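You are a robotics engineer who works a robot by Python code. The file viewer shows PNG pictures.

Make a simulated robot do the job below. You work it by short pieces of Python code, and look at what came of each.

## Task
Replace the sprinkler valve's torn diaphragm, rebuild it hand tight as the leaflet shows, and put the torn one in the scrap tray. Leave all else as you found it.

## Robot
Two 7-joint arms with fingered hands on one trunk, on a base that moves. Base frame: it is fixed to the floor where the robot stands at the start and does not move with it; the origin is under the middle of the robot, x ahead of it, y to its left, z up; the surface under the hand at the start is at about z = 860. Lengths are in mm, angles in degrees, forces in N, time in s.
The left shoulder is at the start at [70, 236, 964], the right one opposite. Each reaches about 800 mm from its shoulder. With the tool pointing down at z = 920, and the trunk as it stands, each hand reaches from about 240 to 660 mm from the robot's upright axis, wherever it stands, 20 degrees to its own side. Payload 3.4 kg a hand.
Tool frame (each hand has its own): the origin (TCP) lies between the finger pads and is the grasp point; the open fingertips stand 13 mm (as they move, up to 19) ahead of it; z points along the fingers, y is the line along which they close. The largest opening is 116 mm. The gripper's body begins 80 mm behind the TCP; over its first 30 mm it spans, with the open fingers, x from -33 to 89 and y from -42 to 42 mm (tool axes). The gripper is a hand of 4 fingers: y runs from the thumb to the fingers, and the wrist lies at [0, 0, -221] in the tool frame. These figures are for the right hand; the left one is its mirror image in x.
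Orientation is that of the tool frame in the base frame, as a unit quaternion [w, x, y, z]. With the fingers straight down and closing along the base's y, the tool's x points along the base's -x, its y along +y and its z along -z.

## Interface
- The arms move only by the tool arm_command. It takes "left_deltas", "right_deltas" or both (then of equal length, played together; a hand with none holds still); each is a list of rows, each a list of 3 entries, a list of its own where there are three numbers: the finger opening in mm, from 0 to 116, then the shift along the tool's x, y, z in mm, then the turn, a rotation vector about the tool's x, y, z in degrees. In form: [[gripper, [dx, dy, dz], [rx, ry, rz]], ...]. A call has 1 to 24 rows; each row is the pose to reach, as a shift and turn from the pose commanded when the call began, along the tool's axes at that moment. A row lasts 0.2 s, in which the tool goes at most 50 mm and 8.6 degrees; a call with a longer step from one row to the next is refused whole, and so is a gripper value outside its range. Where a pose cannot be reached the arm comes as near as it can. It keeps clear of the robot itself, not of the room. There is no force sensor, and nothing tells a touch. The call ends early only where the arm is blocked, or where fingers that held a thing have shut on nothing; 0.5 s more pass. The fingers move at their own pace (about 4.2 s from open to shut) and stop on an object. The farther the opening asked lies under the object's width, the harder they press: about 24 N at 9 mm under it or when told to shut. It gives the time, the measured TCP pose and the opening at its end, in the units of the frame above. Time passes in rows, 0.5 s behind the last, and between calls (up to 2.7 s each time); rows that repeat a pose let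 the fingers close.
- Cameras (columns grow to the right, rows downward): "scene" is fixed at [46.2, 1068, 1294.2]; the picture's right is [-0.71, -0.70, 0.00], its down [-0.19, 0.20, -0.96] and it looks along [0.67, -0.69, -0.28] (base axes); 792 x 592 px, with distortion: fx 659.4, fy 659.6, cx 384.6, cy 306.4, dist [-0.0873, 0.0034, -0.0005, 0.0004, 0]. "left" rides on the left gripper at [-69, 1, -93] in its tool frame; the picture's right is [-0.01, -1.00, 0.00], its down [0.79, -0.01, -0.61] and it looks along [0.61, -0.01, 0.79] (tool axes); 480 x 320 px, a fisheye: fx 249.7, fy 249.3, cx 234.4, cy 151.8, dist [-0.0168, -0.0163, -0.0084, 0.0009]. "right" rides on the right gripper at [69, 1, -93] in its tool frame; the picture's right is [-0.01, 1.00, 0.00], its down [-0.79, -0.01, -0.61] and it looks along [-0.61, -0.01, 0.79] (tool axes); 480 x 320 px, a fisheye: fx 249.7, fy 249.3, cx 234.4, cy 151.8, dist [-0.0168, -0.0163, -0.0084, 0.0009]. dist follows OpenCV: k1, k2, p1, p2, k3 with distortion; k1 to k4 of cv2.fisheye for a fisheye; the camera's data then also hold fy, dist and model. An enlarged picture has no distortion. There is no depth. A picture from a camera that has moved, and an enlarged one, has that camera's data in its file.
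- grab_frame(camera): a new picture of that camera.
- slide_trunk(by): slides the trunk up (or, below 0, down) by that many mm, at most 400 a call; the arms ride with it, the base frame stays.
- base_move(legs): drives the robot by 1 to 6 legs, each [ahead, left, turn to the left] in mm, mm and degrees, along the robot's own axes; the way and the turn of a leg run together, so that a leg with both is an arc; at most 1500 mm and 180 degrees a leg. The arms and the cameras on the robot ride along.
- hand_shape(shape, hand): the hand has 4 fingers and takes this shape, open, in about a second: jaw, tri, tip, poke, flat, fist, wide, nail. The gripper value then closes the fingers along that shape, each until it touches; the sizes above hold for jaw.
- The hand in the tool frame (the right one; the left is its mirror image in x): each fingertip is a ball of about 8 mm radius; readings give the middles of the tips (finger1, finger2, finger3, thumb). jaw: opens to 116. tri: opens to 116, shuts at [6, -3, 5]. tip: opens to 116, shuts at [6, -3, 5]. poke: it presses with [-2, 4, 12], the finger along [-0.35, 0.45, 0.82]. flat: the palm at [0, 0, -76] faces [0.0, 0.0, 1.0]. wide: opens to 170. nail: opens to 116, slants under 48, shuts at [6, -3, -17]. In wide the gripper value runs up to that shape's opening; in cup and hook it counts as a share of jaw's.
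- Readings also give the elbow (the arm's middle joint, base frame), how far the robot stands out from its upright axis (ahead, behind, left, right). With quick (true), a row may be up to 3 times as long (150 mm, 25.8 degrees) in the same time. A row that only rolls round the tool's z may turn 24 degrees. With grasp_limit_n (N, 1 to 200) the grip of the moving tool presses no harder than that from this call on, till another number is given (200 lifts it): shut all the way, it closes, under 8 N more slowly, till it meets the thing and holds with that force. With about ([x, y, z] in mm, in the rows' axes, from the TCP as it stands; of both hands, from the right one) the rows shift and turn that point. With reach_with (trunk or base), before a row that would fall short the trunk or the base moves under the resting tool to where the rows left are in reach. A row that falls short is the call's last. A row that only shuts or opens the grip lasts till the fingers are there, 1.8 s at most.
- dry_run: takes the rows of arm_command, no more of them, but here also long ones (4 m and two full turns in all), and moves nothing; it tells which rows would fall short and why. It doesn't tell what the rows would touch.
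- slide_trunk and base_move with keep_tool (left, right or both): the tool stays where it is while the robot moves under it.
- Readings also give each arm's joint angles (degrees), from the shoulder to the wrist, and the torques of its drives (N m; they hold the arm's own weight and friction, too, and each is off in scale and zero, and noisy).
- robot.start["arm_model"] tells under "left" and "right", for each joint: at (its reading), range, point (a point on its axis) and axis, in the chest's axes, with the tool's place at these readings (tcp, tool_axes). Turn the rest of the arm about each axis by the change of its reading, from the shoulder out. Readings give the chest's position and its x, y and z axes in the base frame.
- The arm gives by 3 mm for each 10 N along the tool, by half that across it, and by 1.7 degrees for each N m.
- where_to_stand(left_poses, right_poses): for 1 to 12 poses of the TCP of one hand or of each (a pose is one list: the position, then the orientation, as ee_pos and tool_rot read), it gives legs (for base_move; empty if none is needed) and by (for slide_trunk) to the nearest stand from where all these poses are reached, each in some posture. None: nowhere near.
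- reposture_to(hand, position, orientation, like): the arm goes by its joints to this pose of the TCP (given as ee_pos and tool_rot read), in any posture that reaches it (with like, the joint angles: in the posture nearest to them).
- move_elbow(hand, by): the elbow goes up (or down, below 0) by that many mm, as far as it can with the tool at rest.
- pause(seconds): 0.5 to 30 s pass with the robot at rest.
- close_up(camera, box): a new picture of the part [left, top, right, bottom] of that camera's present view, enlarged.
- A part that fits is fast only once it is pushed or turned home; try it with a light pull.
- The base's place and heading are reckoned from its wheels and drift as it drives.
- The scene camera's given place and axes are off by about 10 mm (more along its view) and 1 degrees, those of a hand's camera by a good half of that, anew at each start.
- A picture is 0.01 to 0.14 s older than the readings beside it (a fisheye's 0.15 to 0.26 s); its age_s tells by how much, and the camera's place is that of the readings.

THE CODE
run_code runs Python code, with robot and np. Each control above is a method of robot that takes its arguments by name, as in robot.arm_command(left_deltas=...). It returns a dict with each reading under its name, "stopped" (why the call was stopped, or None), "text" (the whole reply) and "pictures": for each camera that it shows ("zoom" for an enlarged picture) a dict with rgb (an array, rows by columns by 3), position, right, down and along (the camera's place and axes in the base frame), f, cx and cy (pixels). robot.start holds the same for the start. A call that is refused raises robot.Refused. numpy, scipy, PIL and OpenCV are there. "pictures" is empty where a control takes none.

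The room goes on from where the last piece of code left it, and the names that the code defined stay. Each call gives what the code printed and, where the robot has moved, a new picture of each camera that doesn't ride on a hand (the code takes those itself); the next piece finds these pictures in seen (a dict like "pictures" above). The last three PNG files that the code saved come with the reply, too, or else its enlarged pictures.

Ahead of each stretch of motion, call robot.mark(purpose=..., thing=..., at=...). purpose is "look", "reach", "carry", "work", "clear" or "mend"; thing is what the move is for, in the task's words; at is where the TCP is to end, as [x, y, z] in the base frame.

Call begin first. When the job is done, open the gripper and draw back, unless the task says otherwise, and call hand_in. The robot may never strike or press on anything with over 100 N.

Request:
begin()

```text
The code runs in /workdir/runs/start0.
t: 0.0
left_ee_pos: [449.5, 289.9, 1099.3]
left_tool_rot: [-0.001, 0.0, 1.0, -0.001]
left_gripper_width: 115.9
left_shape: jaw
left_fingertips: [[-18.6, 65.7, 5.5], [18.8, 66.0, 5.1], [18.1, -66.0, 5.1], [-18.7, -65.8, 5.4]]
left_joint angles: [154.4, 32.6, -130.6, 62.6, 134.6, -115.2, 110.8]
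left_joint torques: [8.29, -3.29, 3.73, -2.99, 0.12, 0.09, 0.08]
left_elbow: [193.4, 366.2, 1176.5]
right_ee_pos: [463.7, -163.7, 1124.5]
right_tool_rot: [0.0, 0.0, 1.0, 0.0]
right_gripper_width: 115.8
right_shape: jaw
right_fingertips: [[19.0, 65.2, 5.3], [-18.6, 65.6, 5.0], [-19.3, -65.8, 4.9], [19.7, -66.0, 4.8]]
right_joint angles: [152.0, 10.3, -135.2, 47.3, -29.4, 115.1, 115.4]
right_joint torques: [9.73, 0.69, 1.77, -3.86, 0.06, 0.12, 0.14]
right_elbow: [213.4, -265.9, 1191.4]
trunk travel left (down, up): [-471.0, 469.0]
robot x, y, heading: [1.5, 0.7, 0.1]
stands out: [546.0, 263.0, 439.0, 340.0]
chest position: [2.0, -0.2, 963.8]
chest axes: [[1.0, 0.0, -0.0025], [0.0, 1.0, -0.0005], [0.0025, 0.0005, 1.0]]
at 0 s; pictures: scene
```

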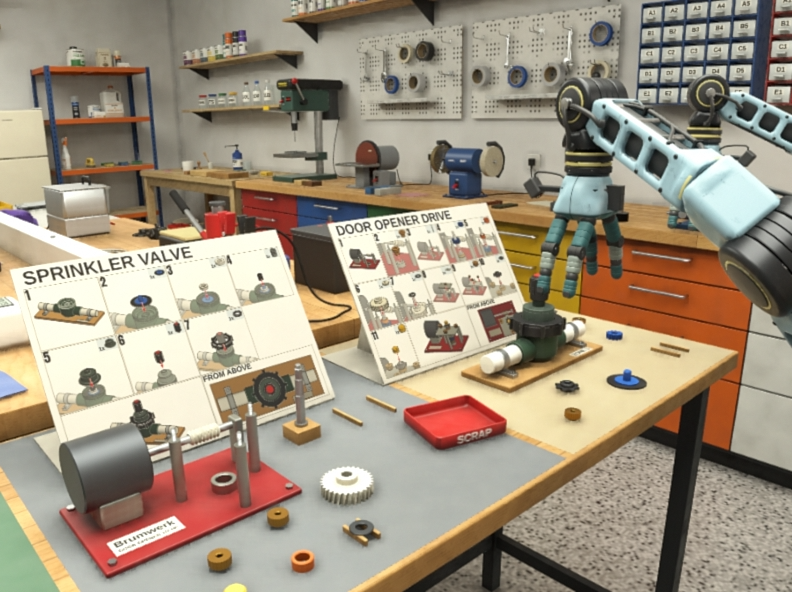

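```python
from PIL import Image
def save(p,name,scale=1):
    im=Image.fromarray(np.array(p['rgb']).astype('uint8'))
    if scale!=1: im=im.resize((int(im.width*scale),int(im.height*scale)),Image.LANCZOS)
    im.save(name)
def zoom(cam,box,name):
    r=robot.close_up(camera=cam,box=box); p=r['pictures']['zoom']; save(p,name); return p
z1=zoom('scene',[0,220,350,460],'a.png')
z2=zoom('scene',[450,260,720,440],'b.png')
print(z1['rgb'].shape, {k:v for k,v in z1.items() if k!='rgb'})
print(robot.start.keys())
print(robot.start['arm_model'])
```

```text
(588, 792, 3) {'position': array([  46.2, 1068. , 1294.2]), 'right': array([-0.7141, -0.7001,  0.    ]), 'down': array([-0.1942,  0.1981, -0.9608]), 'along': array([ 0.6726, -0.6861, -0.2774]), 'f': 1430.8, 'cx': 867.0, 'cy': 217.3, 'age_s': 0.035}
dict_keys(['stopped', 'text', 't', 'left_ee_pos', 'left_tool_rot', 'left_gripper_width', 'left_shape', 'left_fingertips', 'left_joint angles', 'left_joint torques', 'left_elbow', 'right_ee_pos', 'right_tool_rot', 'right_gripper_width', 'right_shape', 'right_fingertips', 'right_joint angles', 'right_joint torques', 'right_elbow', 'trunk travel left (down, up)', 'robot x, y, heading', 'stands out', 'chest position', 'chest axes', 'pictures', 'arm_model'])
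{'left': {'at': [154.35, 32.57, -130.64, 62.63, 134.62, -115.19, 110.79], 'range': [[-66.0, 170.0], [-23.0, 147.0], [-147.0, 147.0], [2.0, 144.0], [-164.0, 164.0], [-115.0, 115.0], [-172.0, 172.0]], 'point': [[67.6, 168.7, 0.3], [67.6, 235.6, 0.4], [97.4, 279.7, 62.8], [188.7, 364.4, 211.0], [270.0, 355.4, 270.8], [444.4, 289.2, 359.1], [444.5, 289.2, 304.1]], 'axis': [[0.0, -1.0, -0.0005], [-0.9026, -0.0002, 0.4305], [-0.3628, -0.5379, -0.7609], [0.5339, 0.5493, -0.6429], [-0.8451, 0.3206, -0.4279], [-0.3544, -0.9351, -0.0007], [-0.0026, 0.0002, 1.0]], 'slides': [False, False, False, False, False, False, False], 'tcp': [444.9, 289.2, 137.7], 'tool_axes': [[-1.0, -0.0006, -0.0026], [-0.0005, 1.0, -0.0002], [0.0026, -0.0002, -1.0]]}, 'right': {'at': [152.03, 10.33, -135.23, 47.28, -29.35, 115.09, 115.38], 'range': [[-66.0, 170.0], [-23.0, 147.0], [-147.0, 147.0], [2.0, 144.0], [-164.0, 164.0], [-115.0, 115.0], [-172.0, 172.0]], 'point': [[67.6, -169.7, 0.2], [67.6, -236.6, 0.1], [105.3, -251.3, 71.5], [212.9, -265.9, 231.8], [288.5, -245.5, 296.0], [456.9, -165.6, 384.5], [457.2, -165.5, 329.5]], 'axis': [[0.0, -1.0, -0.0005], [0.8843, 0.0002, -0.4669], [0.4593, -0.1797, 0.8699], [-0.5634, 0.6982, 0.4417], [0.8161, 0.3873, 0.4289], [-0.4281, 0.9037, -0.0013], [0.0054, 0.0011, -1.0]], 'slides': [False, False, False, False, False, False, False], 'tcp': [458.1, -165.4, 163.1], 'tool_axes': [[-1.0, 0.0005, -0.0053], [0.0005, 1.0, 0.0011], [0.0054, 0.0011, -1.0]]}}
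at 0 s; pictures: a.png, b.png
```

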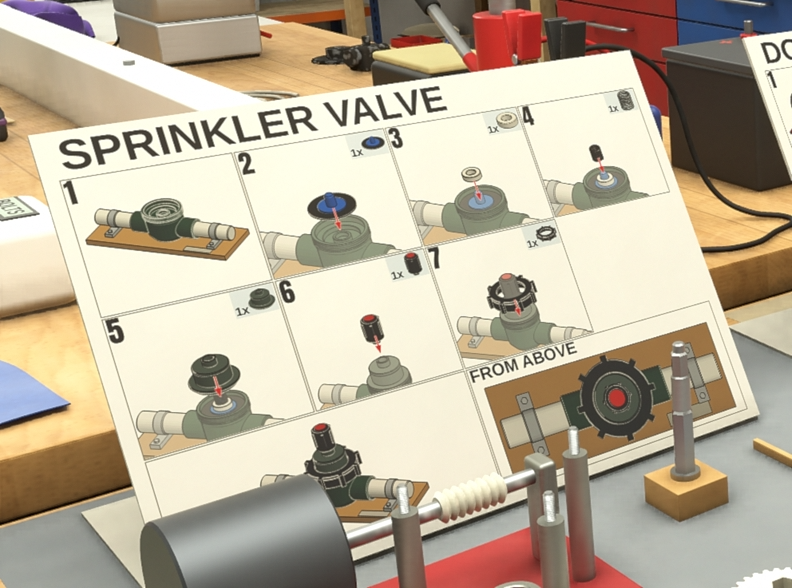

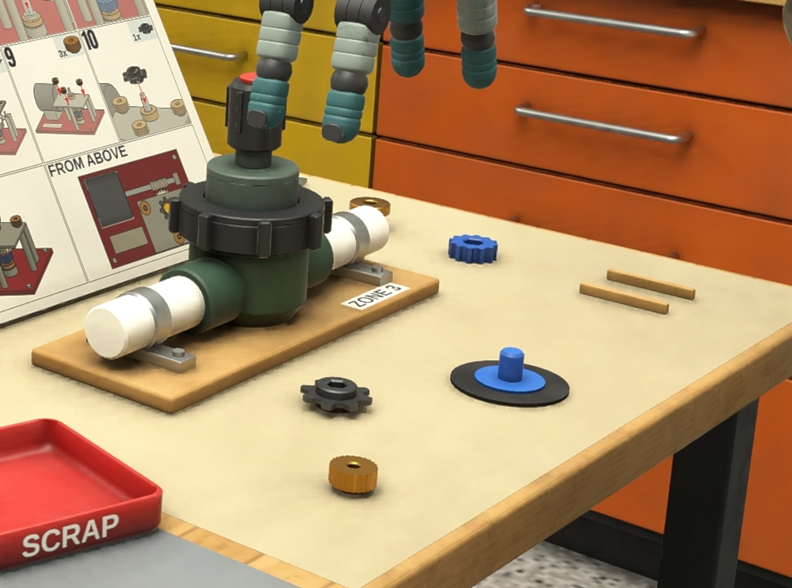

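```python
z1=zoom('scene',[95,255,225,345],'a.png')
z2=zoom('scene',[175,235,305,325],'b.png')
z3=zoom('scene',[35,325,195,435],'c.png')
```

```text
at 0 s; pictures: a.png, b.png, c.png
```

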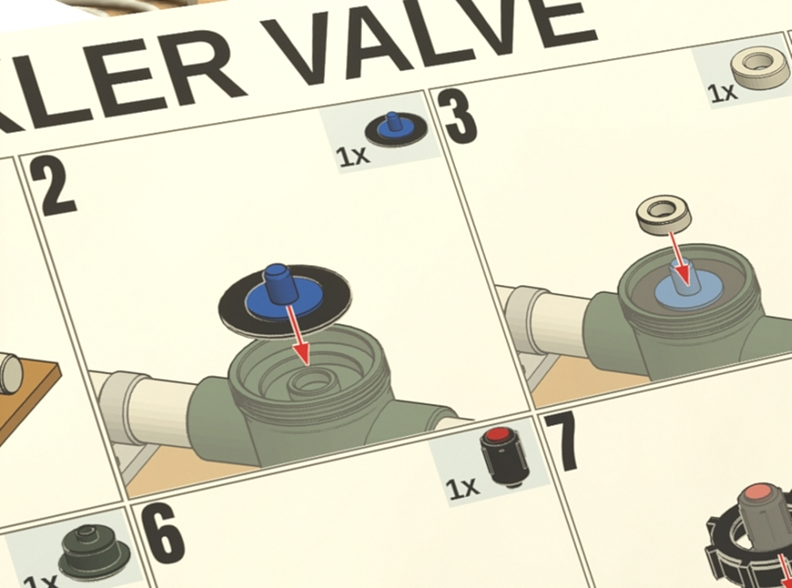

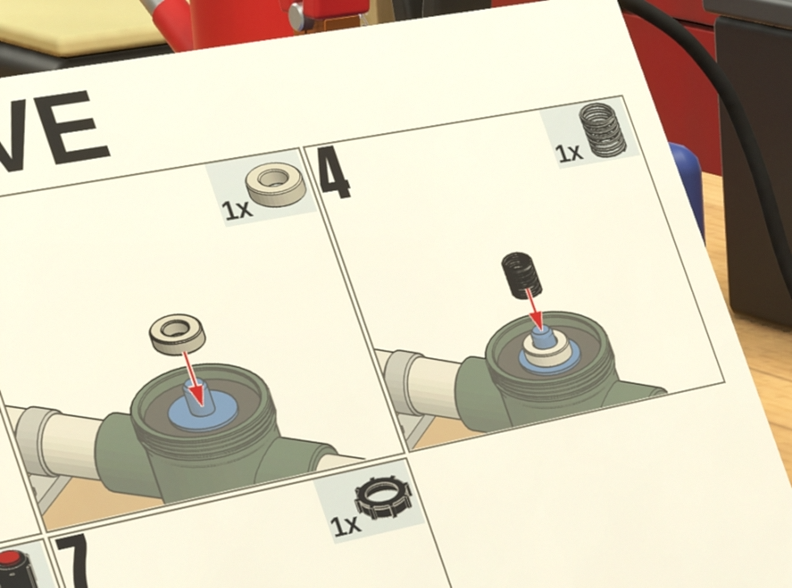

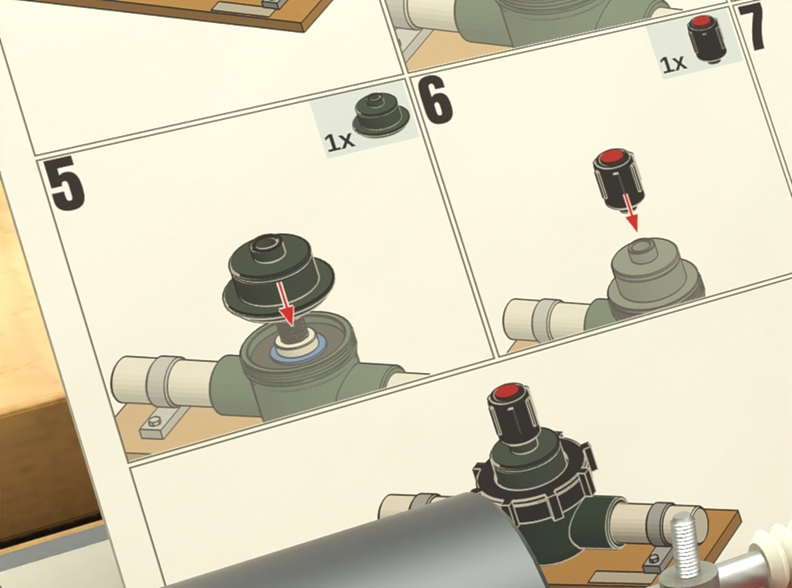

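```python
z1=zoom('scene',[175,300,335,425],'a.png')
z2=zoom('scene',[480,265,600,385],'b.png')
z3=zoom('scene',[95,380,205,460],'c.png')
```

```text
at 0 s; pictures: a.png, b.png, c.png
```

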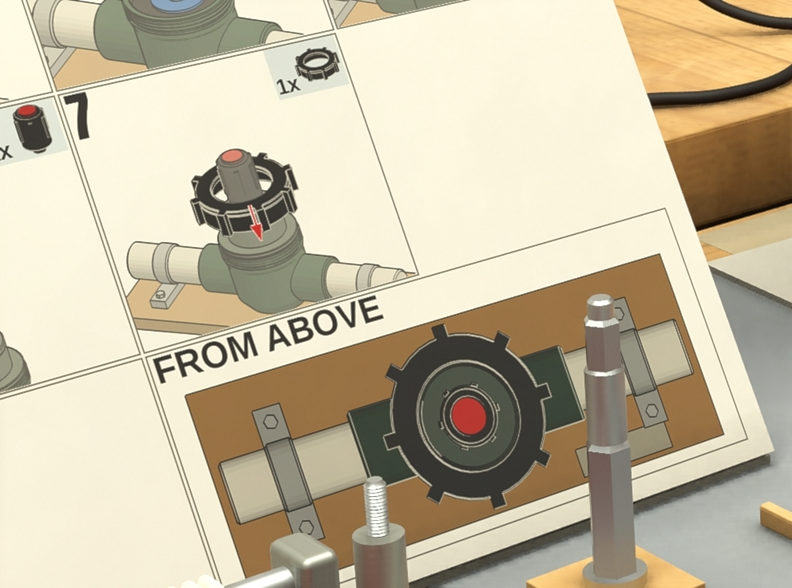

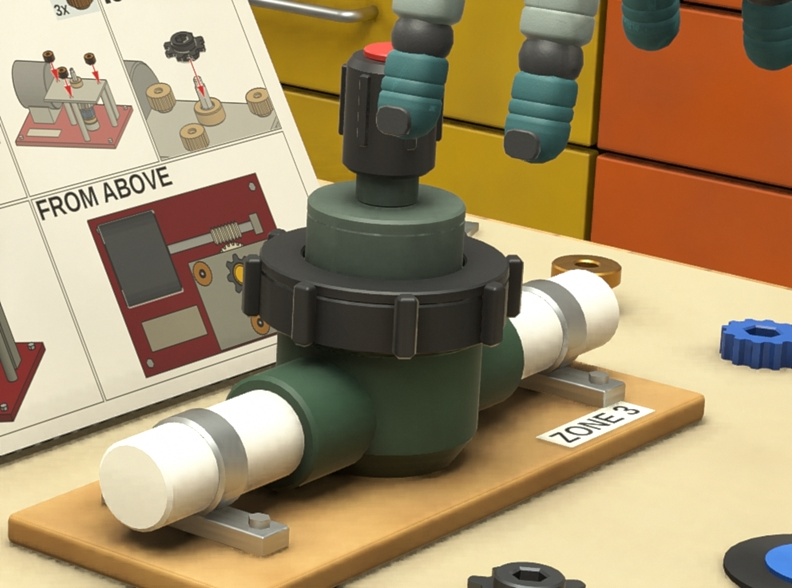

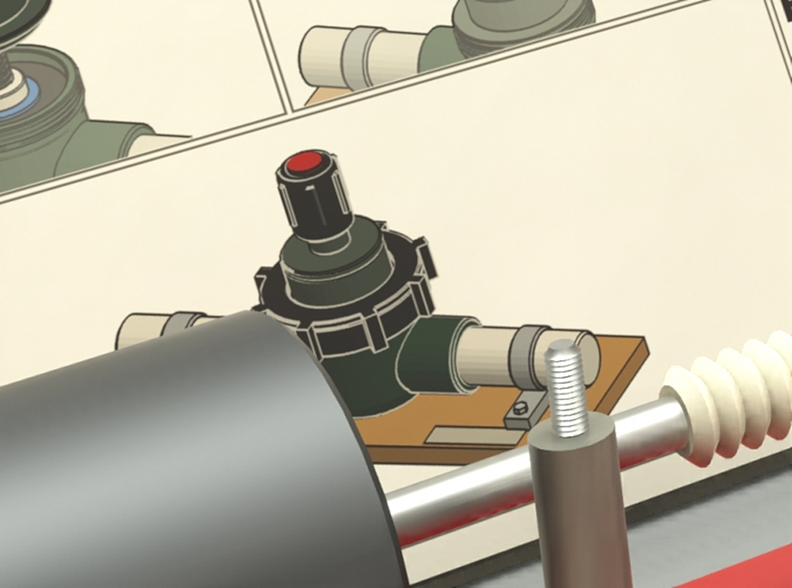

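```python
def grab(cam,name=None,scale=2):
    r=robot.grab_frame(camera=cam); p=r['pictures'][cam]
    if name: save(p,name,scale)
    return p
L0=grab('left','a.png'); R0=grab('right','b.png')
for p in (L0,R0): print({k:v for k,v in p.items() if k!='rgb'})
S0=grab('scene');print({k:v for k,v in S0.items() if k!='rgb'})
```

```text
{'position': array([ 519.5,  292.2, 1190.7]), 'right': array([ 0.0085, -1.    ,  0.001 ]), 'down': array([-0.7931, -0.0062,  0.609 ]), 'along': array([-0.609 , -0.0059, -0.7931]), 'f': 249.7, 'cx': 234.4, 'cy': 151.8, 'fy': 249.3, 'dist': array([-0.0168, -0.0163, -0.0084,  0.0009]), 'model': 'fisheye', 'age_s': 0.198}
{'position': array([ 393.1, -165.1, 1216.8]), 'right': array([9.4e-03, 1.0e+00, 9.0e-04]), 'down': array([ 0.7938, -0.008 ,  0.608 ]), 'along': array([ 0.608, -0.005, -0.794]), 'f': 249.7, 'cx': 234.4, 'cy': 151.8, 'fy': 249.3, 'dist': array([-0.0168, -0.0163, -0.0084,  0.0009]), 'model': 'fisheye', 'age_s': 0.222}
{'position': array([  46.2, 1068. , 1294.2]), 'right': array([-0.7141, -0.7001,  0.    ]), 'down': array([-0.1942,  0.1981, -0.9608]), 'along': array([ 0.6726, -0.6861, -0.2774]), 'f': 659.4, 'cx': 384.6, 'cy': 306.4, 'fy': 659.6, 'dist': array([-0.0873,  0.0034, -0.0005,  0.0004,  0.    ]), 'model': 'radial', 'age_s': 0.035}
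at 0 s; pictures: a.png, b.png
```

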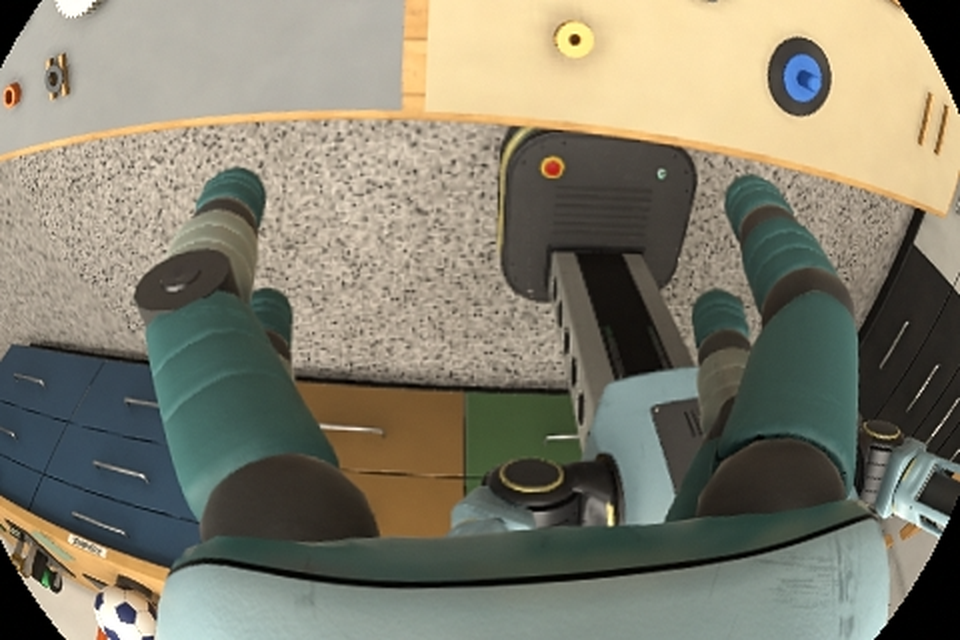

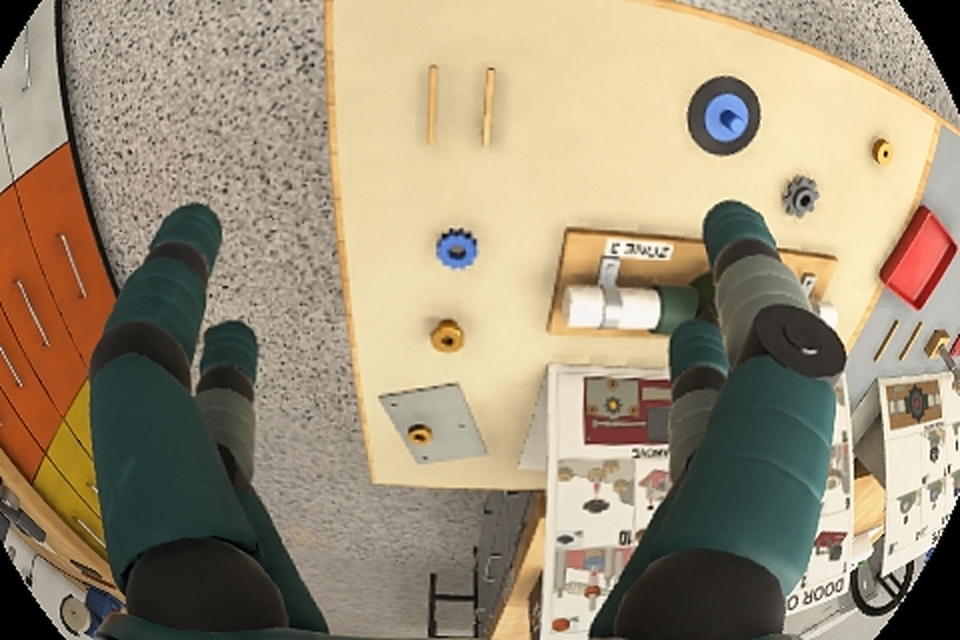

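```python
import cv2
from scipy.spatial.transform import Rotation as Rot
from scipy.optimize import least_squares
def camR(p): return np.array([p['right'],p['down'],p['along']],float).T
def ray(p,u,v):
    K=np.array([[p['f'],0,p['cx']],[0,p.get('fy',p['f']),p['cy']],[0,0,1]],float)
    pt=np.array([[[u,v]]],float)
    m=p.get('model')
    if m=='fisheye': n=cv2.fisheye.undistortPoints(pt,K,np.array(p['dist'],float))[0,0]
    elif m=='radial': n=cv2.undistortPoints(pt,K,np.array(p['dist'],float))[0,0]
    else: n=np.array([(u-K[0,2])/K[0,0],(v-K[1,2])/K[1,1]])
    d=camR(p)@np.array([n[0],n[1],1.]); return np.array(p['position'],float),d/np.linalg.norm(d)
def proj(p,X):
    X=np.atleast_2d(np.array(X,float)); c=(X-np.array(p['position']))@camR(p)
    K=np.array([[p['f'],0,p['cx']],[0,p.get('fy',p['f']),p['cy']],[0,0,1]],float)
    m=p.get('model')
    if m=='fisheye': o=cv2.fisheye.projectPoints(c.reshape(-1,1,3),np.zeros(3),np.zeros(3),K,np.array(p['dist'],float))[0][:,0]
    elif m=='radial': o=cv2.projectPoints(c,np.zeros(3),np.zeros(3),K,np.array(p['dist'],float))[0][:,0]
    else: o=c[:,:2]/c[:,2:]*[K[0,0],K[1,1]]+[K[0,2],K[1,2]]
    return o
def onz(p,u,v,z):
    o,d=ray(p,u,v); return o+d*(z-o[2])/d[2]
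def tri(obs):
    A=np.zeros((3,3));b=np.zeros(3);rs=[ray(*o) for o in obs]
    for o,d in rs:
        M=np.eye(3)-np.outer(d,d);A+=M;b+=M@o
    X=np.linalg.solve(A,b)
    return X,[round(float(np.linalg.norm(np.cross(X-o,d))),1) for o,d in rs]
np.set_printoptions(precision=1,suppress=True)
zR1=zoom('right',[320,20,420,120],'a.png')
zL1=zoom('left',[360,5,440,70],'b.png')
zS1=zoom('scene',[545,345,665,435],'c.png')
for p in (zR1,zL1,zS1): print({k:v for k,v in p.items() if k!='rgb'},p['rgb'].shape)
```

```text
{'position': array([ 393.1, -165.1, 1216.8]), 'right': array([0., 1., 0.]), 'down': array([ 0.8, -0. ,  0.6]), 'along': array([ 0.6, -0. , -0.8]), 'f': 628.2, 'cx': -226.4, 'cy': 533.0, 'age_s': 0.222} (480, 480, 3)
{'position': array([ 519.5,  292.2, 1190.7]), 'right': array([ 0., -1.,  0.]), 'down': array([-0.8, -0. ,  0.6]), 'along': array([-0.6, -0. , -0.8]), 'f': 536.5, 'cx': -311.7, 'cy': 624.3, 'age_s': 0.198} (480, 480, 3)
{'position': array([  46.2, 1068. , 1294.2]), 'right': array([-0.7, -0.7,  0. ]), 'down': array([-0.2,  0.2, -1. ]), 'along': array([ 0.7, -0.7, -0.3]), 'f': 4187.0, 'cx': -1023.8, 'cy': -245.9, 'age_s': 0.035} (588, 792, 3)
at 0 s; pictures: a.png, b.png, c.png
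```

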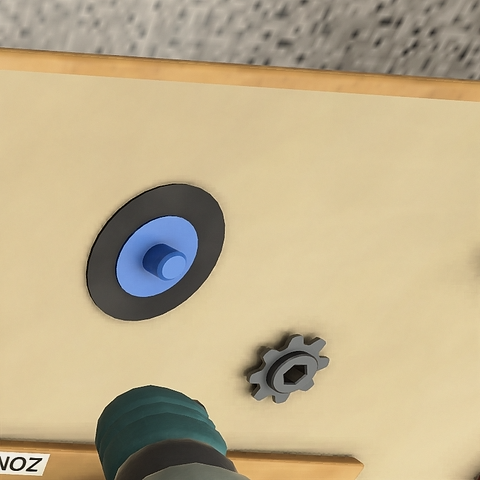

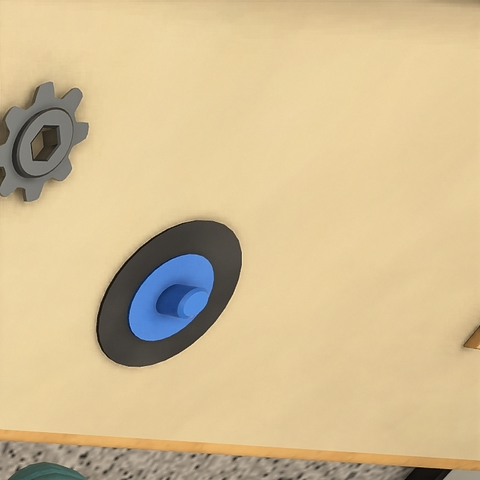

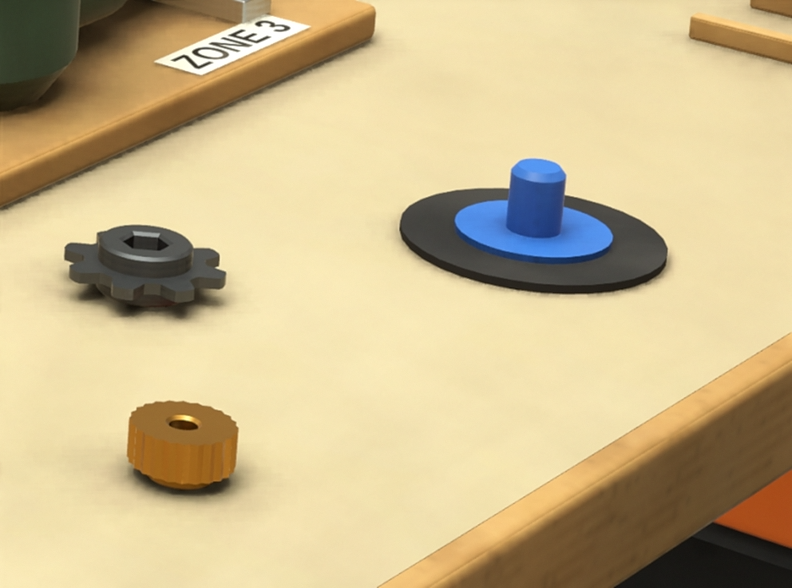

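```python
print('stem top',tri([(zR1,174,267),(zL1,195,303),(zS1,538,166)]), tri([(zR1,174,267),(zL1,195,303)]))
print('sprocket',tri([(zR1,295,374),(zL1,46,143),(zS1,145,240)]), tri([(zR1,295,374),(zL1,46,143)]))
print('knob',tri([(R0,886/2,153/2),(L0,574/2,39/2),(zS1,182,422)]), tri([(R0,886/2,153/2),(L0,574/2,39/2)]))
zR2=zoom('right',[260,95,430,195],'a.png')
zS2=zoom('scene',[450,265,620,400],'b.png')
zR3=zoom('right',[170,10,290,200],'c.png')
```

```text
stem top (array([481.6,  36.8, 880.1]), [1.6, 4.1, 4.7]) (array([484. ,  38.4, 879.8]), [1.8, 1.8])
sprocket (array([542.1, 133.3, 872. ]), [2.5, 3.1, 5.0]) (array([544.3, 134.5, 873.6]), [0.8, 0.8])
knob (array([479.6, 226.7, 872.4]), [3.1, 4.6, 5.0]) (array([481.8, 227.2, 875.4]), [2.7, 2.7])
at 0 s; pictures: a.png, b.png, c.png
```

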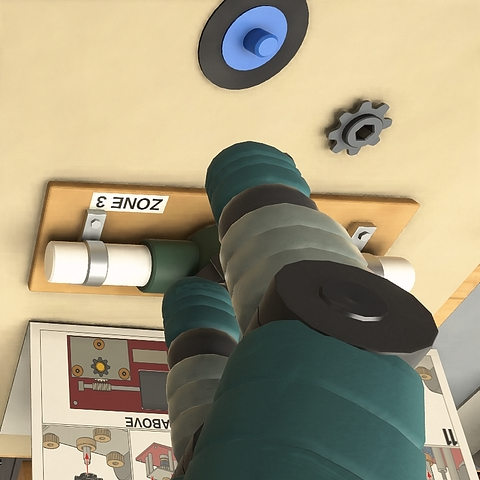

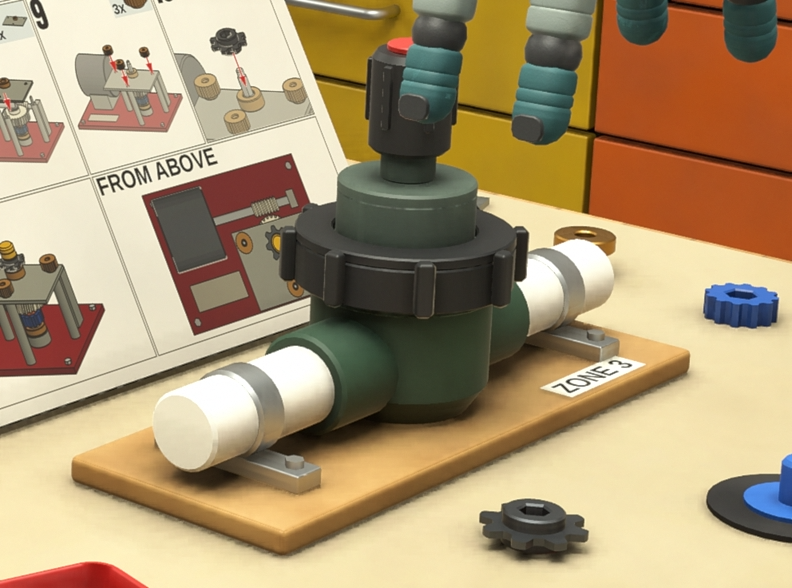

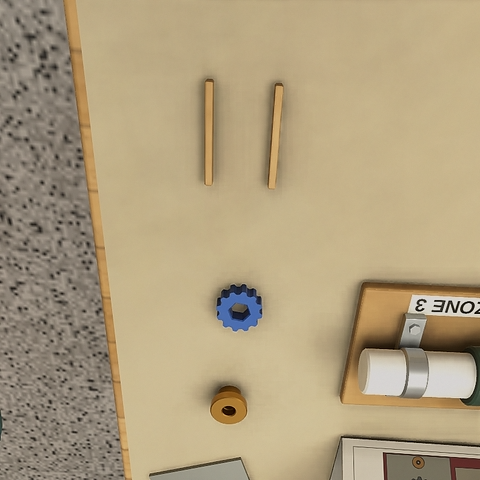

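```python
print('corner near -y',tri([(zR2,50,184),(zS2,689,353)]))
print('corner near +y',tri([(zR2,419,204),(zS2,283,533)]))
print('bolt -y',tri([(zR2,95,224),(zS2,595,331)]))
print('bolt +y',tri([(zR2,365,237),(zS2,294,458)]))
print('blue gear',tri([(zR3,240,311),(zS2,741,292)]))
print('far +y', onz(zS2,74,459,870), onz(zS2,283,533,870), onz(zS2,689,353,870))
print('R', onz(zR2,29,290,870), onz(zR2,419,204,870), onz(zR2,50,184,870))
for uv in [(209,81),(208,184),(279,85),(272,187)]: print('dowel',onz(zR3,*uv,865))
print('brass',onz(zR3,228,409,872))
print('table edge',onz(zR3,66,0,860),onz(zR3,122,479,860),onz(zR1,0,50,860),onz(zR1,479,80,860))
print('leaflet base',onz(zR2,30,322,860),onz(zR2,432,348,860))
for uv in [(404,411),(467,395),(506,421),(440,441)]: print('tray',onz(S0,*uv,880))
for uv in [(924,207),(958,247),(916,308),(881,277)]: print('trayR',onz(R0,uv[0]/2,uv[1]/2,880))
for uv in [(333,410),(362,423),(367,397),(396,408)]: print('dowel2',onz(S0,*uv,863))
```

```text
corner near -y (array([585.2, -87. , 867.2]), [1.8, 1.8])
corner near +y (array([602.9, 210. , 867.9]), [4.4, 4.4])
bolt -y (array([613.3, -50.3, 880.6]), [2.6, 2.6])
bolt +y (array([625.8, 169.6, 880.8]), [4.4, 4.4])
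blue gear (array([ 603.6, -175.7,  870.6]), [1.6, 1.6])
far +y [695.9 214.8 870. ] [593.3 219.1 870. ] [579.1 -77.3 870. ]
R [695.  -93.8 870. ] [606.7 211.5 870. ] [585.6 -87.1 870. ]
dowel [ 455.2 -189.9  865. ]
dowel [ 514.3 -193.8  865. ]
dowel [ 457.6 -149.8  865. ]
dowel [ 516.6 -153.   865. ]
brass [ 699.4 -187.4  872. ]
table edge [ 416.1 -264.8  860. ] [ 798.3 -292.8  860. ] [393.4 -62.8 860. ] [406.5 160.5 860. ]
leaflet base [745.6 -87.1 860. ] [787.5 333.3 860. ]
tray [643.9 417.8 880. ]
tray [613.2 307.4 880. ]
tray [517.3 341.5 880. ]
tray [546.1 452.8 880. ]
trayR [525.  323.2 880. ]
trayR [567.2 450.4 880. ]
trayR [663.8 401.1 880. ]
trayR [618.6 287.1 880. ]
dowel2 [748.2 464.7 863. ]
dowel2 [684.4 464.3 863. ]
dowel2 [746.2 394.2 863. ]
dowel2 [684.5 391.8 863. ]
at 0 s; pictures: none, as the robot has not moved
```

```python
zS3=zoom('scene',[490,265,590,345],'a.png')
zS4=zoom('scene',[510,160,650,305],'b.png')
zS5=zoom('scene',[400,380,792,592],'c.png')
print(zS3['f'],zS4['f'])
```

```text
4804.3 2623.4
at 0 s; pictures: a.png, b.png, c.png
```

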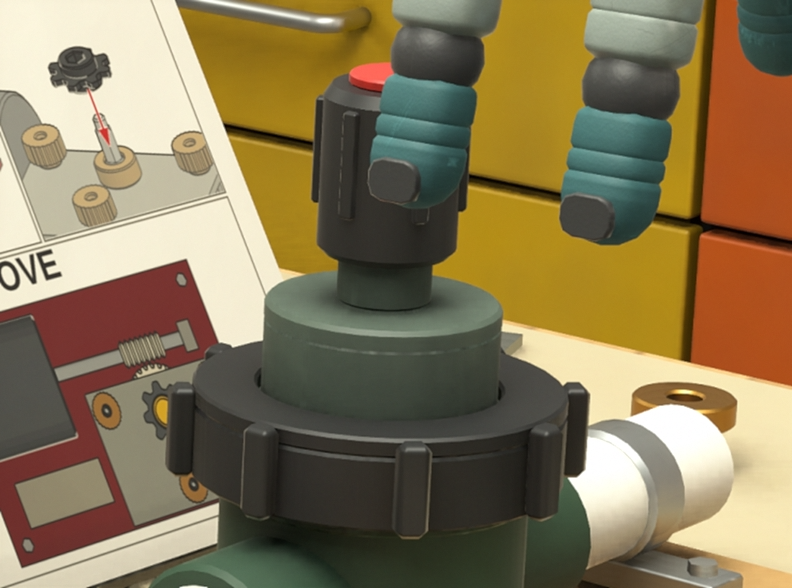

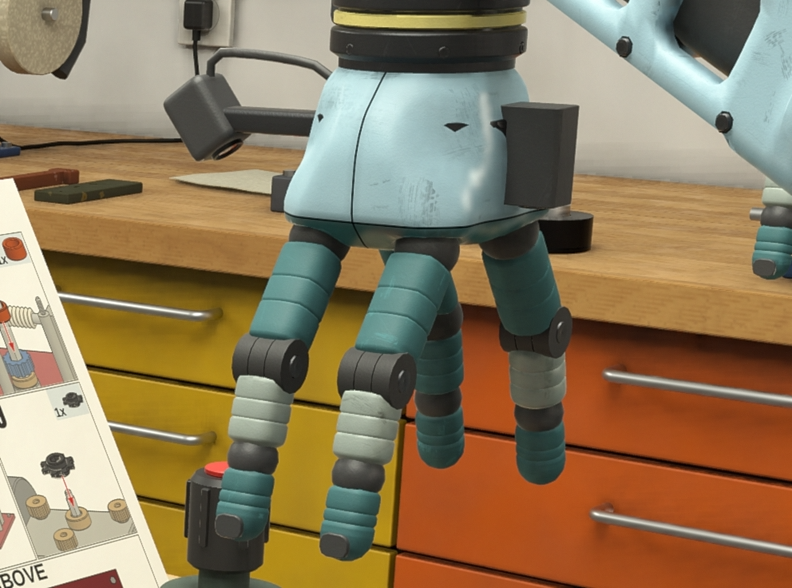

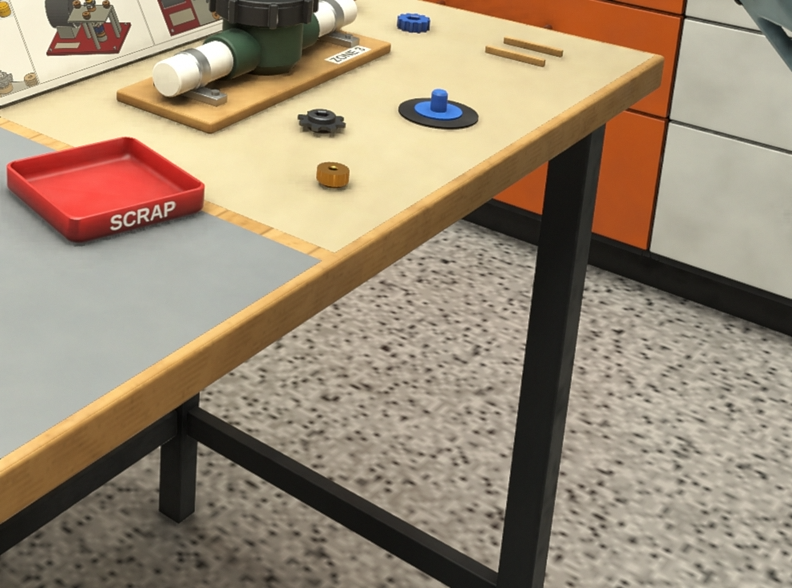

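```python
def q2R(q): return Rot.from_quat([q[1],q[2],q[3],q[0]]).as_matrix()
def R2q(R):
    q=Rot.from_matrix(R).as_quat(); return [float(q[3]),float(q[0]),float(q[1]),float(q[2])]
st=robot.start
def pose(r,h): return np.array(r[h+'_ee_pos'],float),q2R(r[h+'_tool_rot'])
def tips(r,h):
    p,R=pose(r,h); return np.array(r[h+'_fingertips'])@R.T+p
def circ(c,rad,n=72):
    a=np.linspace(0,2*np.pi,n); return np.c_[c[0]+rad*np.cos(a),c[1]+rad*np.sin(a),np.full(n,c[2])]
def sph(p,c,rad,n=48):
    d=c-np.array(p['position']);D=np.linalg.norm(d);d=d/D
    u=np.cross(d,[0.3,0.2,1]);u/=np.linalg.norm(u);v=np.cross(d,u);a=np.linspace(0,2*np.pi,n)
    rr=rad*np.sqrt(1-(rad/D)**2)
    return c-d*rad**2/D+rr*(np.outer(np.cos(a),u)+np.outer(np.sin(a),v))
def overlay(p,curves,name,scale=1,col=(255,0,255)):
    im=np.ascontiguousarray(np.array(p['rgb']).astype('uint8'))
    if scale!=1: im=cv2.resize(im,None,fx=scale,fy=scale,interpolation=cv2.INTER_CUBIC)
    for c in curves:
        uv=(proj(p,c)+0.5)*scale-0.5
        if len(uv)==1: cv2.drawMarker(im,tuple(int(round(x)) for x in uv[0]),col,cv2.MARKER_CROSS,10,1)
        else: cv2.polylines(im,[np.round(uv*16).astype(np.int32)],False,col,1,cv2.LINE_AA,4)
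    if name: Image.fromarray(im).save(name)
    return im
overlay(zS4,[sph(zS4,c,8) for c in list(tips(st,'left'))+list(tips(st,'right'))],'a.png')
zRa=zoom('right',[60,90,160,200],'t.png'); zRb=zoom('right',[310,90,410,200],'t.png')
zLa=zoom('left',[80,70,180,180],'t.png'); zLb=zoom('left',[320,75,420,185],'t.png')
import os; os.remove('t.png')
Image.fromarray(np.hstack([overlay(p,[sph(p,c,8) for c in tips(st,'right')],None) for p in (zRa,zRb)])).save('b.png')
Image.fromarray(np.hstack([overlay(p,[sph(p,c,8) for c in tips(st,'left')],None) for p in (zLa,zLb)])).save('c.png')
```

```text
at 0 s; pictures: a.png, b.png, c.png
```

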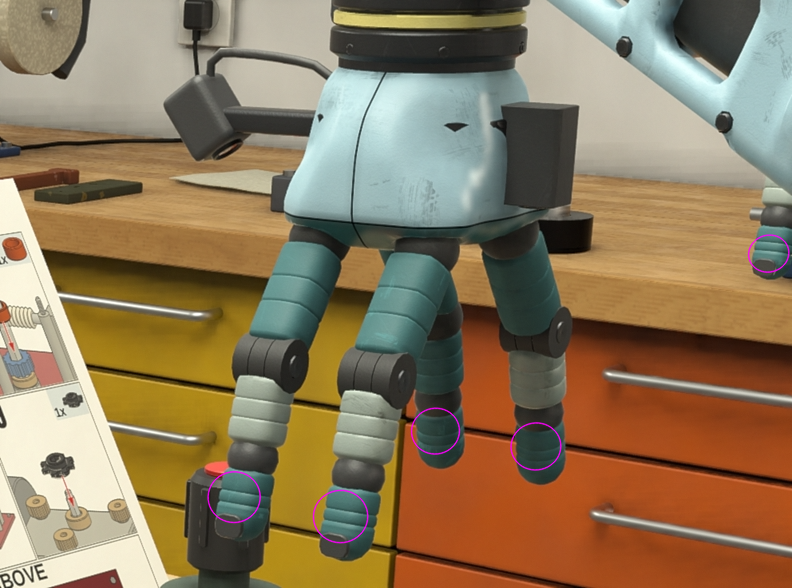

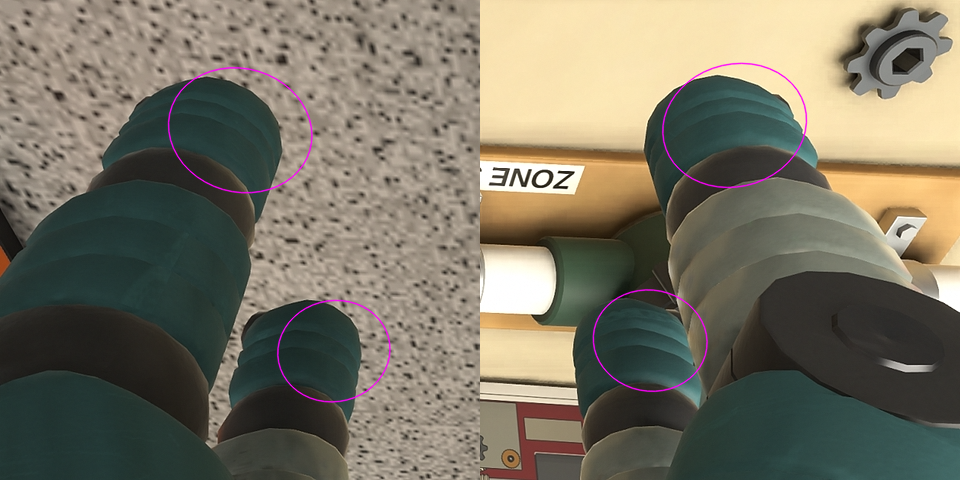

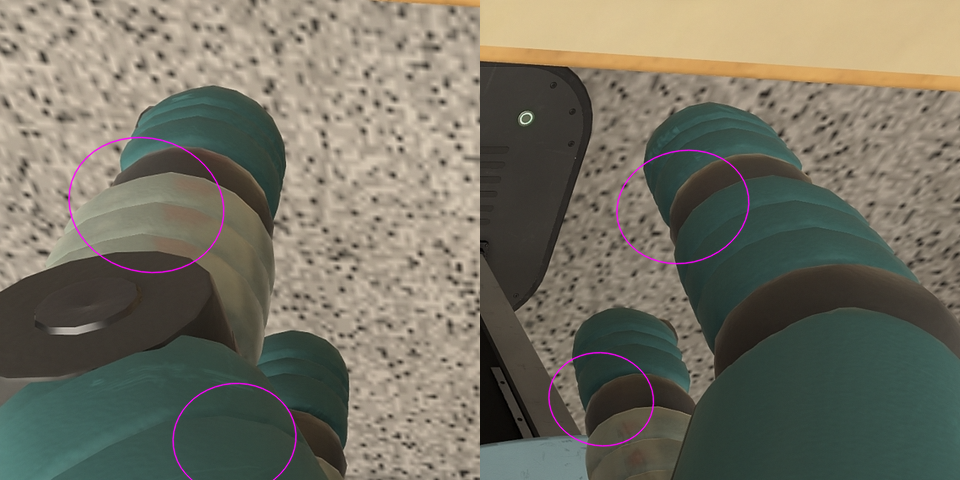

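```python
CAL={'scene':np.zeros(6),'left':np.zeros(6),'right':np.zeros(6)}
for p in (S0,zS1,zS2,zS3,zS4,zS5): p['cam']='scene'
for p in (L0,zL1,zLa,zLb): p['cam']='left'
for p in (R0,zR1,zR2,zR3,zRa,zRb): p['cam']='right'
def zoom(cam,box,name=None):
    r=robot.close_up(camera=cam,box=[int(b) for b in box]); p=dict(r['pictures']['zoom']); p['cam']=cam
    if name: save(p,name)
    return p
def grab(cam,name=None,scale=2):
    r=robot.grab_frame(camera=cam); p=dict(r['pictures'][cam]); p['cam']=cam
    if name: save(p,name,scale)
    return p
def C(p,cal=None):
    c=(cal or CAL)[p['cam']]; q=dict(p); R=camR(p)
    u,_,vt=np.linalg.svd(R);R=u@vt
    q['position']=np.array(p['position'])+R@c[:3]
    R2=R@Rot.from_rotvec(np.radians(c[3:])).as_matrix()
    q['right'],q['down'],q['along']=R2.T
    return q
KNOWN=[] # (pic,u,v,X,sigma mm)
def addtip(p,Xs,pred,act,s):
    uv=proj(p,Xs); i=np.argmin(np.linalg.norm(uv-pred,axis=1)); w=uv[i]+np.array(act)-pred
    KNOWN.append((p,w[0],w[1],Xs[i],s))
TR=tips(st,'right');TL=tips(st,'left')
for p,X,a,b in [(zRa,TR,(240,131),(209,139)),(zRa,TR,(334,351),(305,352)),(zRb,TR,(255,125),(237,137)),(zRb,TR,(170,341),(151,350)),
 (zLa,TL,(146,205),(208,153)),(zLa,TL,(235,440),(288,388)),(zLb,TL,(203,207),(231,159)),(zLb,TL,(121,399),(145,353)),
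 (zS4,TL,(235,497),(242,516)),(zS4,TL,(341,516),(348,535)),(zS4,TL,(436,431),(440,446)),(zS4,TL,(537,446),(541,461)),(zS4,TR,(768,254),(771,260))]:
    addtip(p,X,np.array(a),b,0.7)
PTS={'stem':[(zR1,174,267),(zL1,195,303),(zS1,538,166)],'spr':[(zR1,295,374),(zL1,46,143),(zS1,145,240)],
'knob':[(R0,886/2,153/2),(L0,574/2,39/2),(zS1,182,422)],'c1':[(zR2,50,184),(zS2,689,353)],'c2':[(zR2,419,204),(zS2,283,533)],
'b1':[(zR2,95,224),(zS2,595,331)],'b2':[(zR2,365,237),(zS2,294,458)],'gear':[(zR3,240,311),(zS2,741,292)],'brass':[(zR3,228,409),(zS3,685,397)]}
def BA(verbose=True):
    global CAL,XP
    names=list(PTS); cams=['scene','left','right']
    x0=np.concatenate([CAL[c] for c in cams]+[tri([(C(p),u,v) for p,u,v in PTS[n]])[0] for n in names])
    pre={}
    def cr(p,u,v):
        k=(id(p),u,v)
        if k not in pre:
            o,d=ray(p,u,v);R=camR(p);uu,_,vt=np.linalg.svd(R);R=uu@vt;pre[k]=(o,R,R.T@d)
        return pre[k]
    def e(p,u,v,X,cal,Rc):
        o,R,dc=cr(p,u,v);c=cal[p['cam']]
        return np.cross(X-(o+R@c[:3]),R@Rc[p['cam']]@dc)
    def res(x):
        cal={c:x[6*i:6*i+6] for i,c in enumerate(cams)};out=[]
        Rc={c:Rot.from_rotvec(np.radians(cal[c][3:])).as_matrix() for c in cams}
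        for c in cams: out.append(cal[c]/(np.array([8,8,14,.8,.8,.8])*(1 if c=='scene' else .55)))
        for p,u,v,X,s in KNOWN: out.append(e(p,u,v,X,cal,Rc)/s)
        for i,n in enumerate(names):
            for p,u,v in PTS[n]: out.append(e(p,u,v,x[18+3*i:21+3*i],cal,Rc)/0.7)
        return np.concatenate(out)
    s=least_squares(res,x0,loss='soft_l1')
    CAL={c:s.x[6*i:6*i+6] for i,c in enumerate(cams)}
    XP={n:s.x[18+3*i:21+3*i] for i,n in enumerate(names)}
    if verbose:
        for c in cams: print(c,np.round(CAL[c],2).tolist())
        for n in names: print(n,tri([(C(p),u,v) for p,u,v in PTS[n]]))
        print('known',[round(float(np.linalg.norm(np.cross(X-ray(C(p),u,v)[0],ray(C(p),u,v)[1]))),1) for p,u,v,X,s_ in KNOWN])
BA()
```

```text
scene [-1.67, -10.18, -9.84, -0.15, -0.21, 0.62]
left [-6.47, 6.94, -3.27, -0.24, 0.18, 0.18]
right [3.43, -1.36, 1.33, -0.14, 0.04, -0.36]
stem (array([480.1,  38.5, 882.5]), [0.3, 0.1, 0.2])
spr (array([541. , 135.5, 873.6]), [0.3, 0.3, 0.1])
knob (array([478.1, 229.6, 873.8]), [0.7, 0.5, 0.4])
c1 (array([586.4, -83.6, 868.1]), [0.4, 0.4])
c2 (array([604. , 212.8, 869.3]), [0.1, 0.1])
b1 (array([614.3, -46.8, 881.8]), [0.0, 0.0])
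b2 (array([626.7, 172.7, 882.3]), [0.3, 0.3])
gear (array([ 605. , -171.9,  871.3]), [0.1, 0.1])
brass (array([ 692.8, -183. ,  879. ]), [0.0, 0.0])
known [0.6, 0.7, 0.4, 0.1, 0.3, 0.3, 0.2, 0.1, 0.2, 0.2, 0.4, 0.3, 0.3]
at 0 s; pictures: none, as the robot has not moved
```

```python
print(onz(C(zS2),74,459,869), onz(C(zR2),29,290,868))
# axis from the scene ray and the board's centre line
f1=onz(C(zS2),74,459,869);f2=onz(C(zR2),29,290,868)
cen=(f1+f2+XP['c1']+XP['c2'])/4;print(cen)
def onaxis(p,u,v,xy):
    o,d=ray(p,u,v); t=((np.array(xy)-o[:2])@d[:2])/(d[:2]@d[:2]); return o+t*d
for n,uv in dict(ringL=(193,392),ringR=(568,408),bonL=(265,308),bonR=(503,318),neckL=(337,292),neckR=(431,295),solL=(317,240),solR=(456,245),solTL=(325,97),redL=(350,73),ribL=(167,392),ribR=(588,392)).items():
    print(n,onaxis(C(zS3),*uv,cen[:2]))
V=np.array([649.,61.])
cs=[circ([*V,z],r) for z,r in [(942,44),(922,44),(964,28),(968,11),(980,16),(1015,16),(1021,10)]]
overlay(C(zS3),cs,'a.png')
for n,uv in dict(dL=(400,226),dR=(667,250),bL=(455,221),bR=(613,236),sL=(507,226),sR=(562,228),sTL=(510,171),sTR=(566,174)).items():
    print(n,onaxis(C(zS1),*uv,XP['stem'][:2]))
```

```text
[709.8 206.8 869. ] [695.7 -89.8 868. ]
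[649.   61.6 868.6]
ringL [687.   86.4 943.9]
ringR [608.7  39.5 945.4]
bonL [673.2  76.9 966.6]
bonR [623.7  47.3 967.3]
neckL [658.6  67.5 971.5]
neckR [639.1  55.8 972.1]
solL [663.3  70.4 984.7]
solR [634.5  53.2 985.2]
solTL [ 663.2   70.4 1021.3]
redL [ 658.4   67.3 1027.6]
ribL [692.2  90.1 943.6]
ribR [604.6  37.5 949.9]
dL [510.3  52.3 860.7]
dR [448.2  26.1 863.5]
bL [497.8  46.3 863.9]
bR [461.   30.8 865.3]
sL [485.7  40.8 864.2]
sR [473.   35.5 865.6]
sTL [486.2  41.1 880. ]
sTR [473.3  35.6 881.1]
at 0 s; pictures: a.png
```

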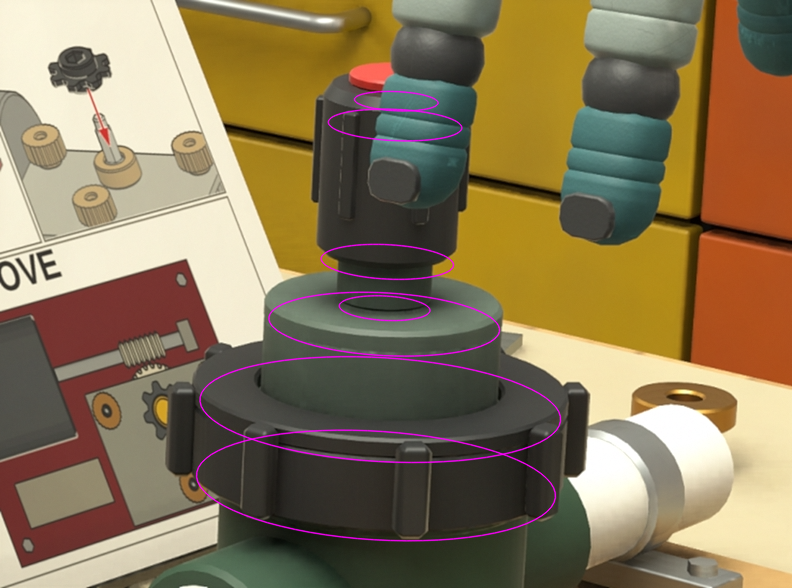

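```python
V=np.array([649.,61.6])
def valve_model(V): return [circ([*V,z],r) for z,r in [(946,45),(926,45.5),(946,30),(968,28),(972,11.3),(985,16.8),(1021,16.8),(1028,10)]]
ribs=lambda V,a0:[np.array([[V[0]+51*np.cos(np.radians(a0+45*i)),V[1]+51*np.sin(np.radians(a0+45*i)),z] for z in (926,946)]) for i in range(8)]
overlay(C(zS3),valve_model(V)+ribs(V,39),'a.png')
for uv in [(413,447),(258,427),(545,427),(181,386),(577,385),(218,347)]:
    X=onz(C(zS3),*uv,946);d=X[:2]-V;print(X,np.hypot(*d).round(1),(np.degrees(np.arctan2(d[1],d[0]))%45).round(1))
AM=st['arm_model']
def fk(h,q):
    m=AM[h];R=np.eye(3);t=np.zeros(3);pts=[]
    for i in range(7):
        a=np.array(m['axis'][i]);a/=np.linalg.norm(a);p=np.array(m['point'][i])
        pts.append(R@p+t)
        Ri=Rot.from_rotvec(a*np.radians(q[i]-m['at'][i])).as_matrix()
        t=R@(p-Ri@p)+t;R=R@Ri
    return R@np.array(m['tcp'])+t,R@np.array(m['tool_axes']).T,np.array(pts)
def Rdown(yaw): return Rot.from_euler('z',yaw,degrees=True).as_matrix()@np.diag([-1.,1,-1])
P=lambda p,R:[*map(float,p),*R2q(R)]
for h in ('left','right'):
    try:
        r=robot.where_to_stand(**{h+'_poses':[P([649,61,945],Rdown(0)),P([649,61,1080],Rdown(0)),P([480,38,875],Rdown(0))]});print(h,r['text'])
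    except Exception as e: print(e)
```

```text
[619.1  94.1 946. ] 44.2 42.6
[655.3 105.7 946. ] 44.6 36.9
[603.9  58.8 946. ] 45.2 3.6
[688.3  90.  946. ] 48.4 35.8
[615.8  22.8 946. ] 51.1 4.4
[700.4  55.1 946. ] 51.8 37.8
left legs: [[150.0, -75.0, 0.0]]
by: 200.0
right legs: [[225.0, 75.0, 0.0]]
by: 200.0
at 0 s; pictures: scene, a.png
```

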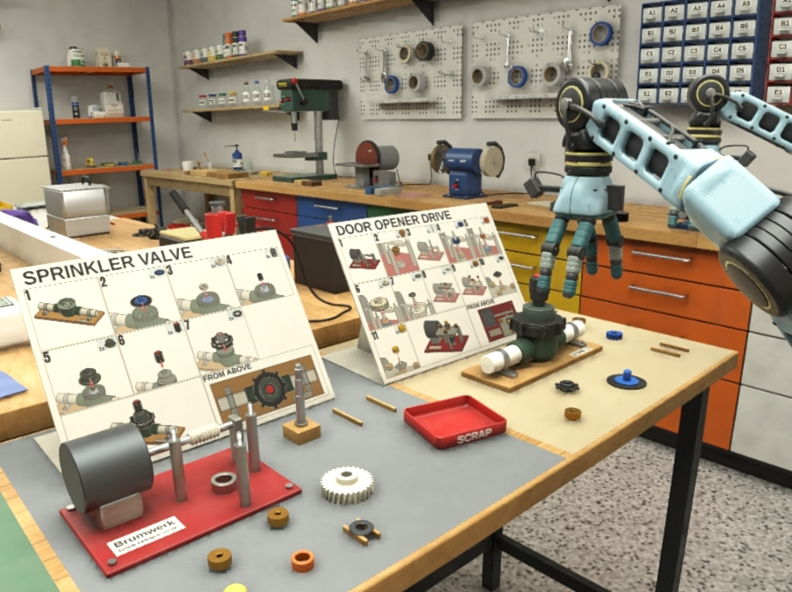

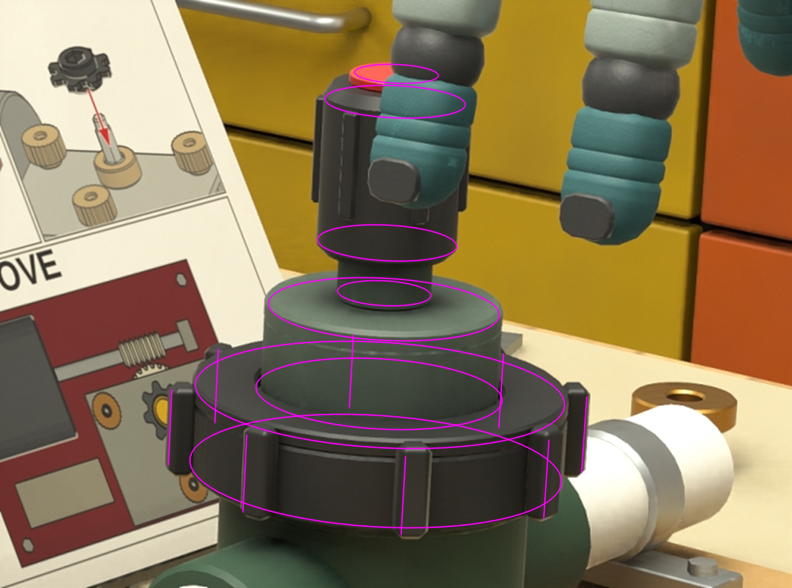

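```python
p,R=pose(st,'left')
rect=lambda z:np.array([[-33,-42,z],[33,-42,z],[33,42,z],[-33,42,z],[-33,-42,z]])@R.T+p
zS6=zoom('scene',[520,165,635,250])
overlay(C(zS6),[rect(-76),rect(-84),np.array([[0,0,-76]])@R.T+p,np.array([[-89,0,-80],[-89,0,-130]])@R.T+p],'a.png')
print('base',[onz(C(L0),u/2,v/2,300) for u,v in [(500,200),(695,180),(520,130),(520,295)]])
print('table corner',onz(C(zS5),663,57,860))
for x in (400,420,440): 
    o,d=ray(C(zS5),590,140);print('leg',o+d*(x-o[0])/d[0])
print('leaflet top', tri([(C(S0),486,203),(C(R0),530/2,639/2)]), onz(C(S0),386,384,860))
ax=np.array([np.sin(np.radians(3.2)),np.cos(np.radians(3.2)),0]);nx=np.array([ax[1],-ax[0],0])
def pc(s,r,z=893): 
    a=np.linspace(0,2*np.pi,48);return np.array([*V,z])+s*ax+r*(np.outer(np.cos(a),nx)+np.outer(np.sin(a),[0,0,1]))
cs=[pc(140,17),pc(-140,17),pc(110,18.5),pc(-110,18.5),pc(72,17),pc(-72,17)]
overlay(C(zS2),cs,'b.png');overlay(C(zR2),cs,'c.png',2)
```

```text
base [array([ 81.9, 228.4, 300. ]), array([ 148.6, -180. ,  300. ]), array([230.3, 196.3, 300. ]), array([-154.2,  173.1,  300. ])]
table corner [ 380.8 -253.2  860. ]
leg [ 400.  -126.5  805.4]
leg [ 420.  -193.7  777.4]
leg [ 440.  -260.9  749.3]
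leaflet top (array([ 890.7, -105.2, 1109.3]), [10.9, 10.9]) [782.9 323.6 860. ]
at 0 s; pictures: a.png, b.png, c.png
```

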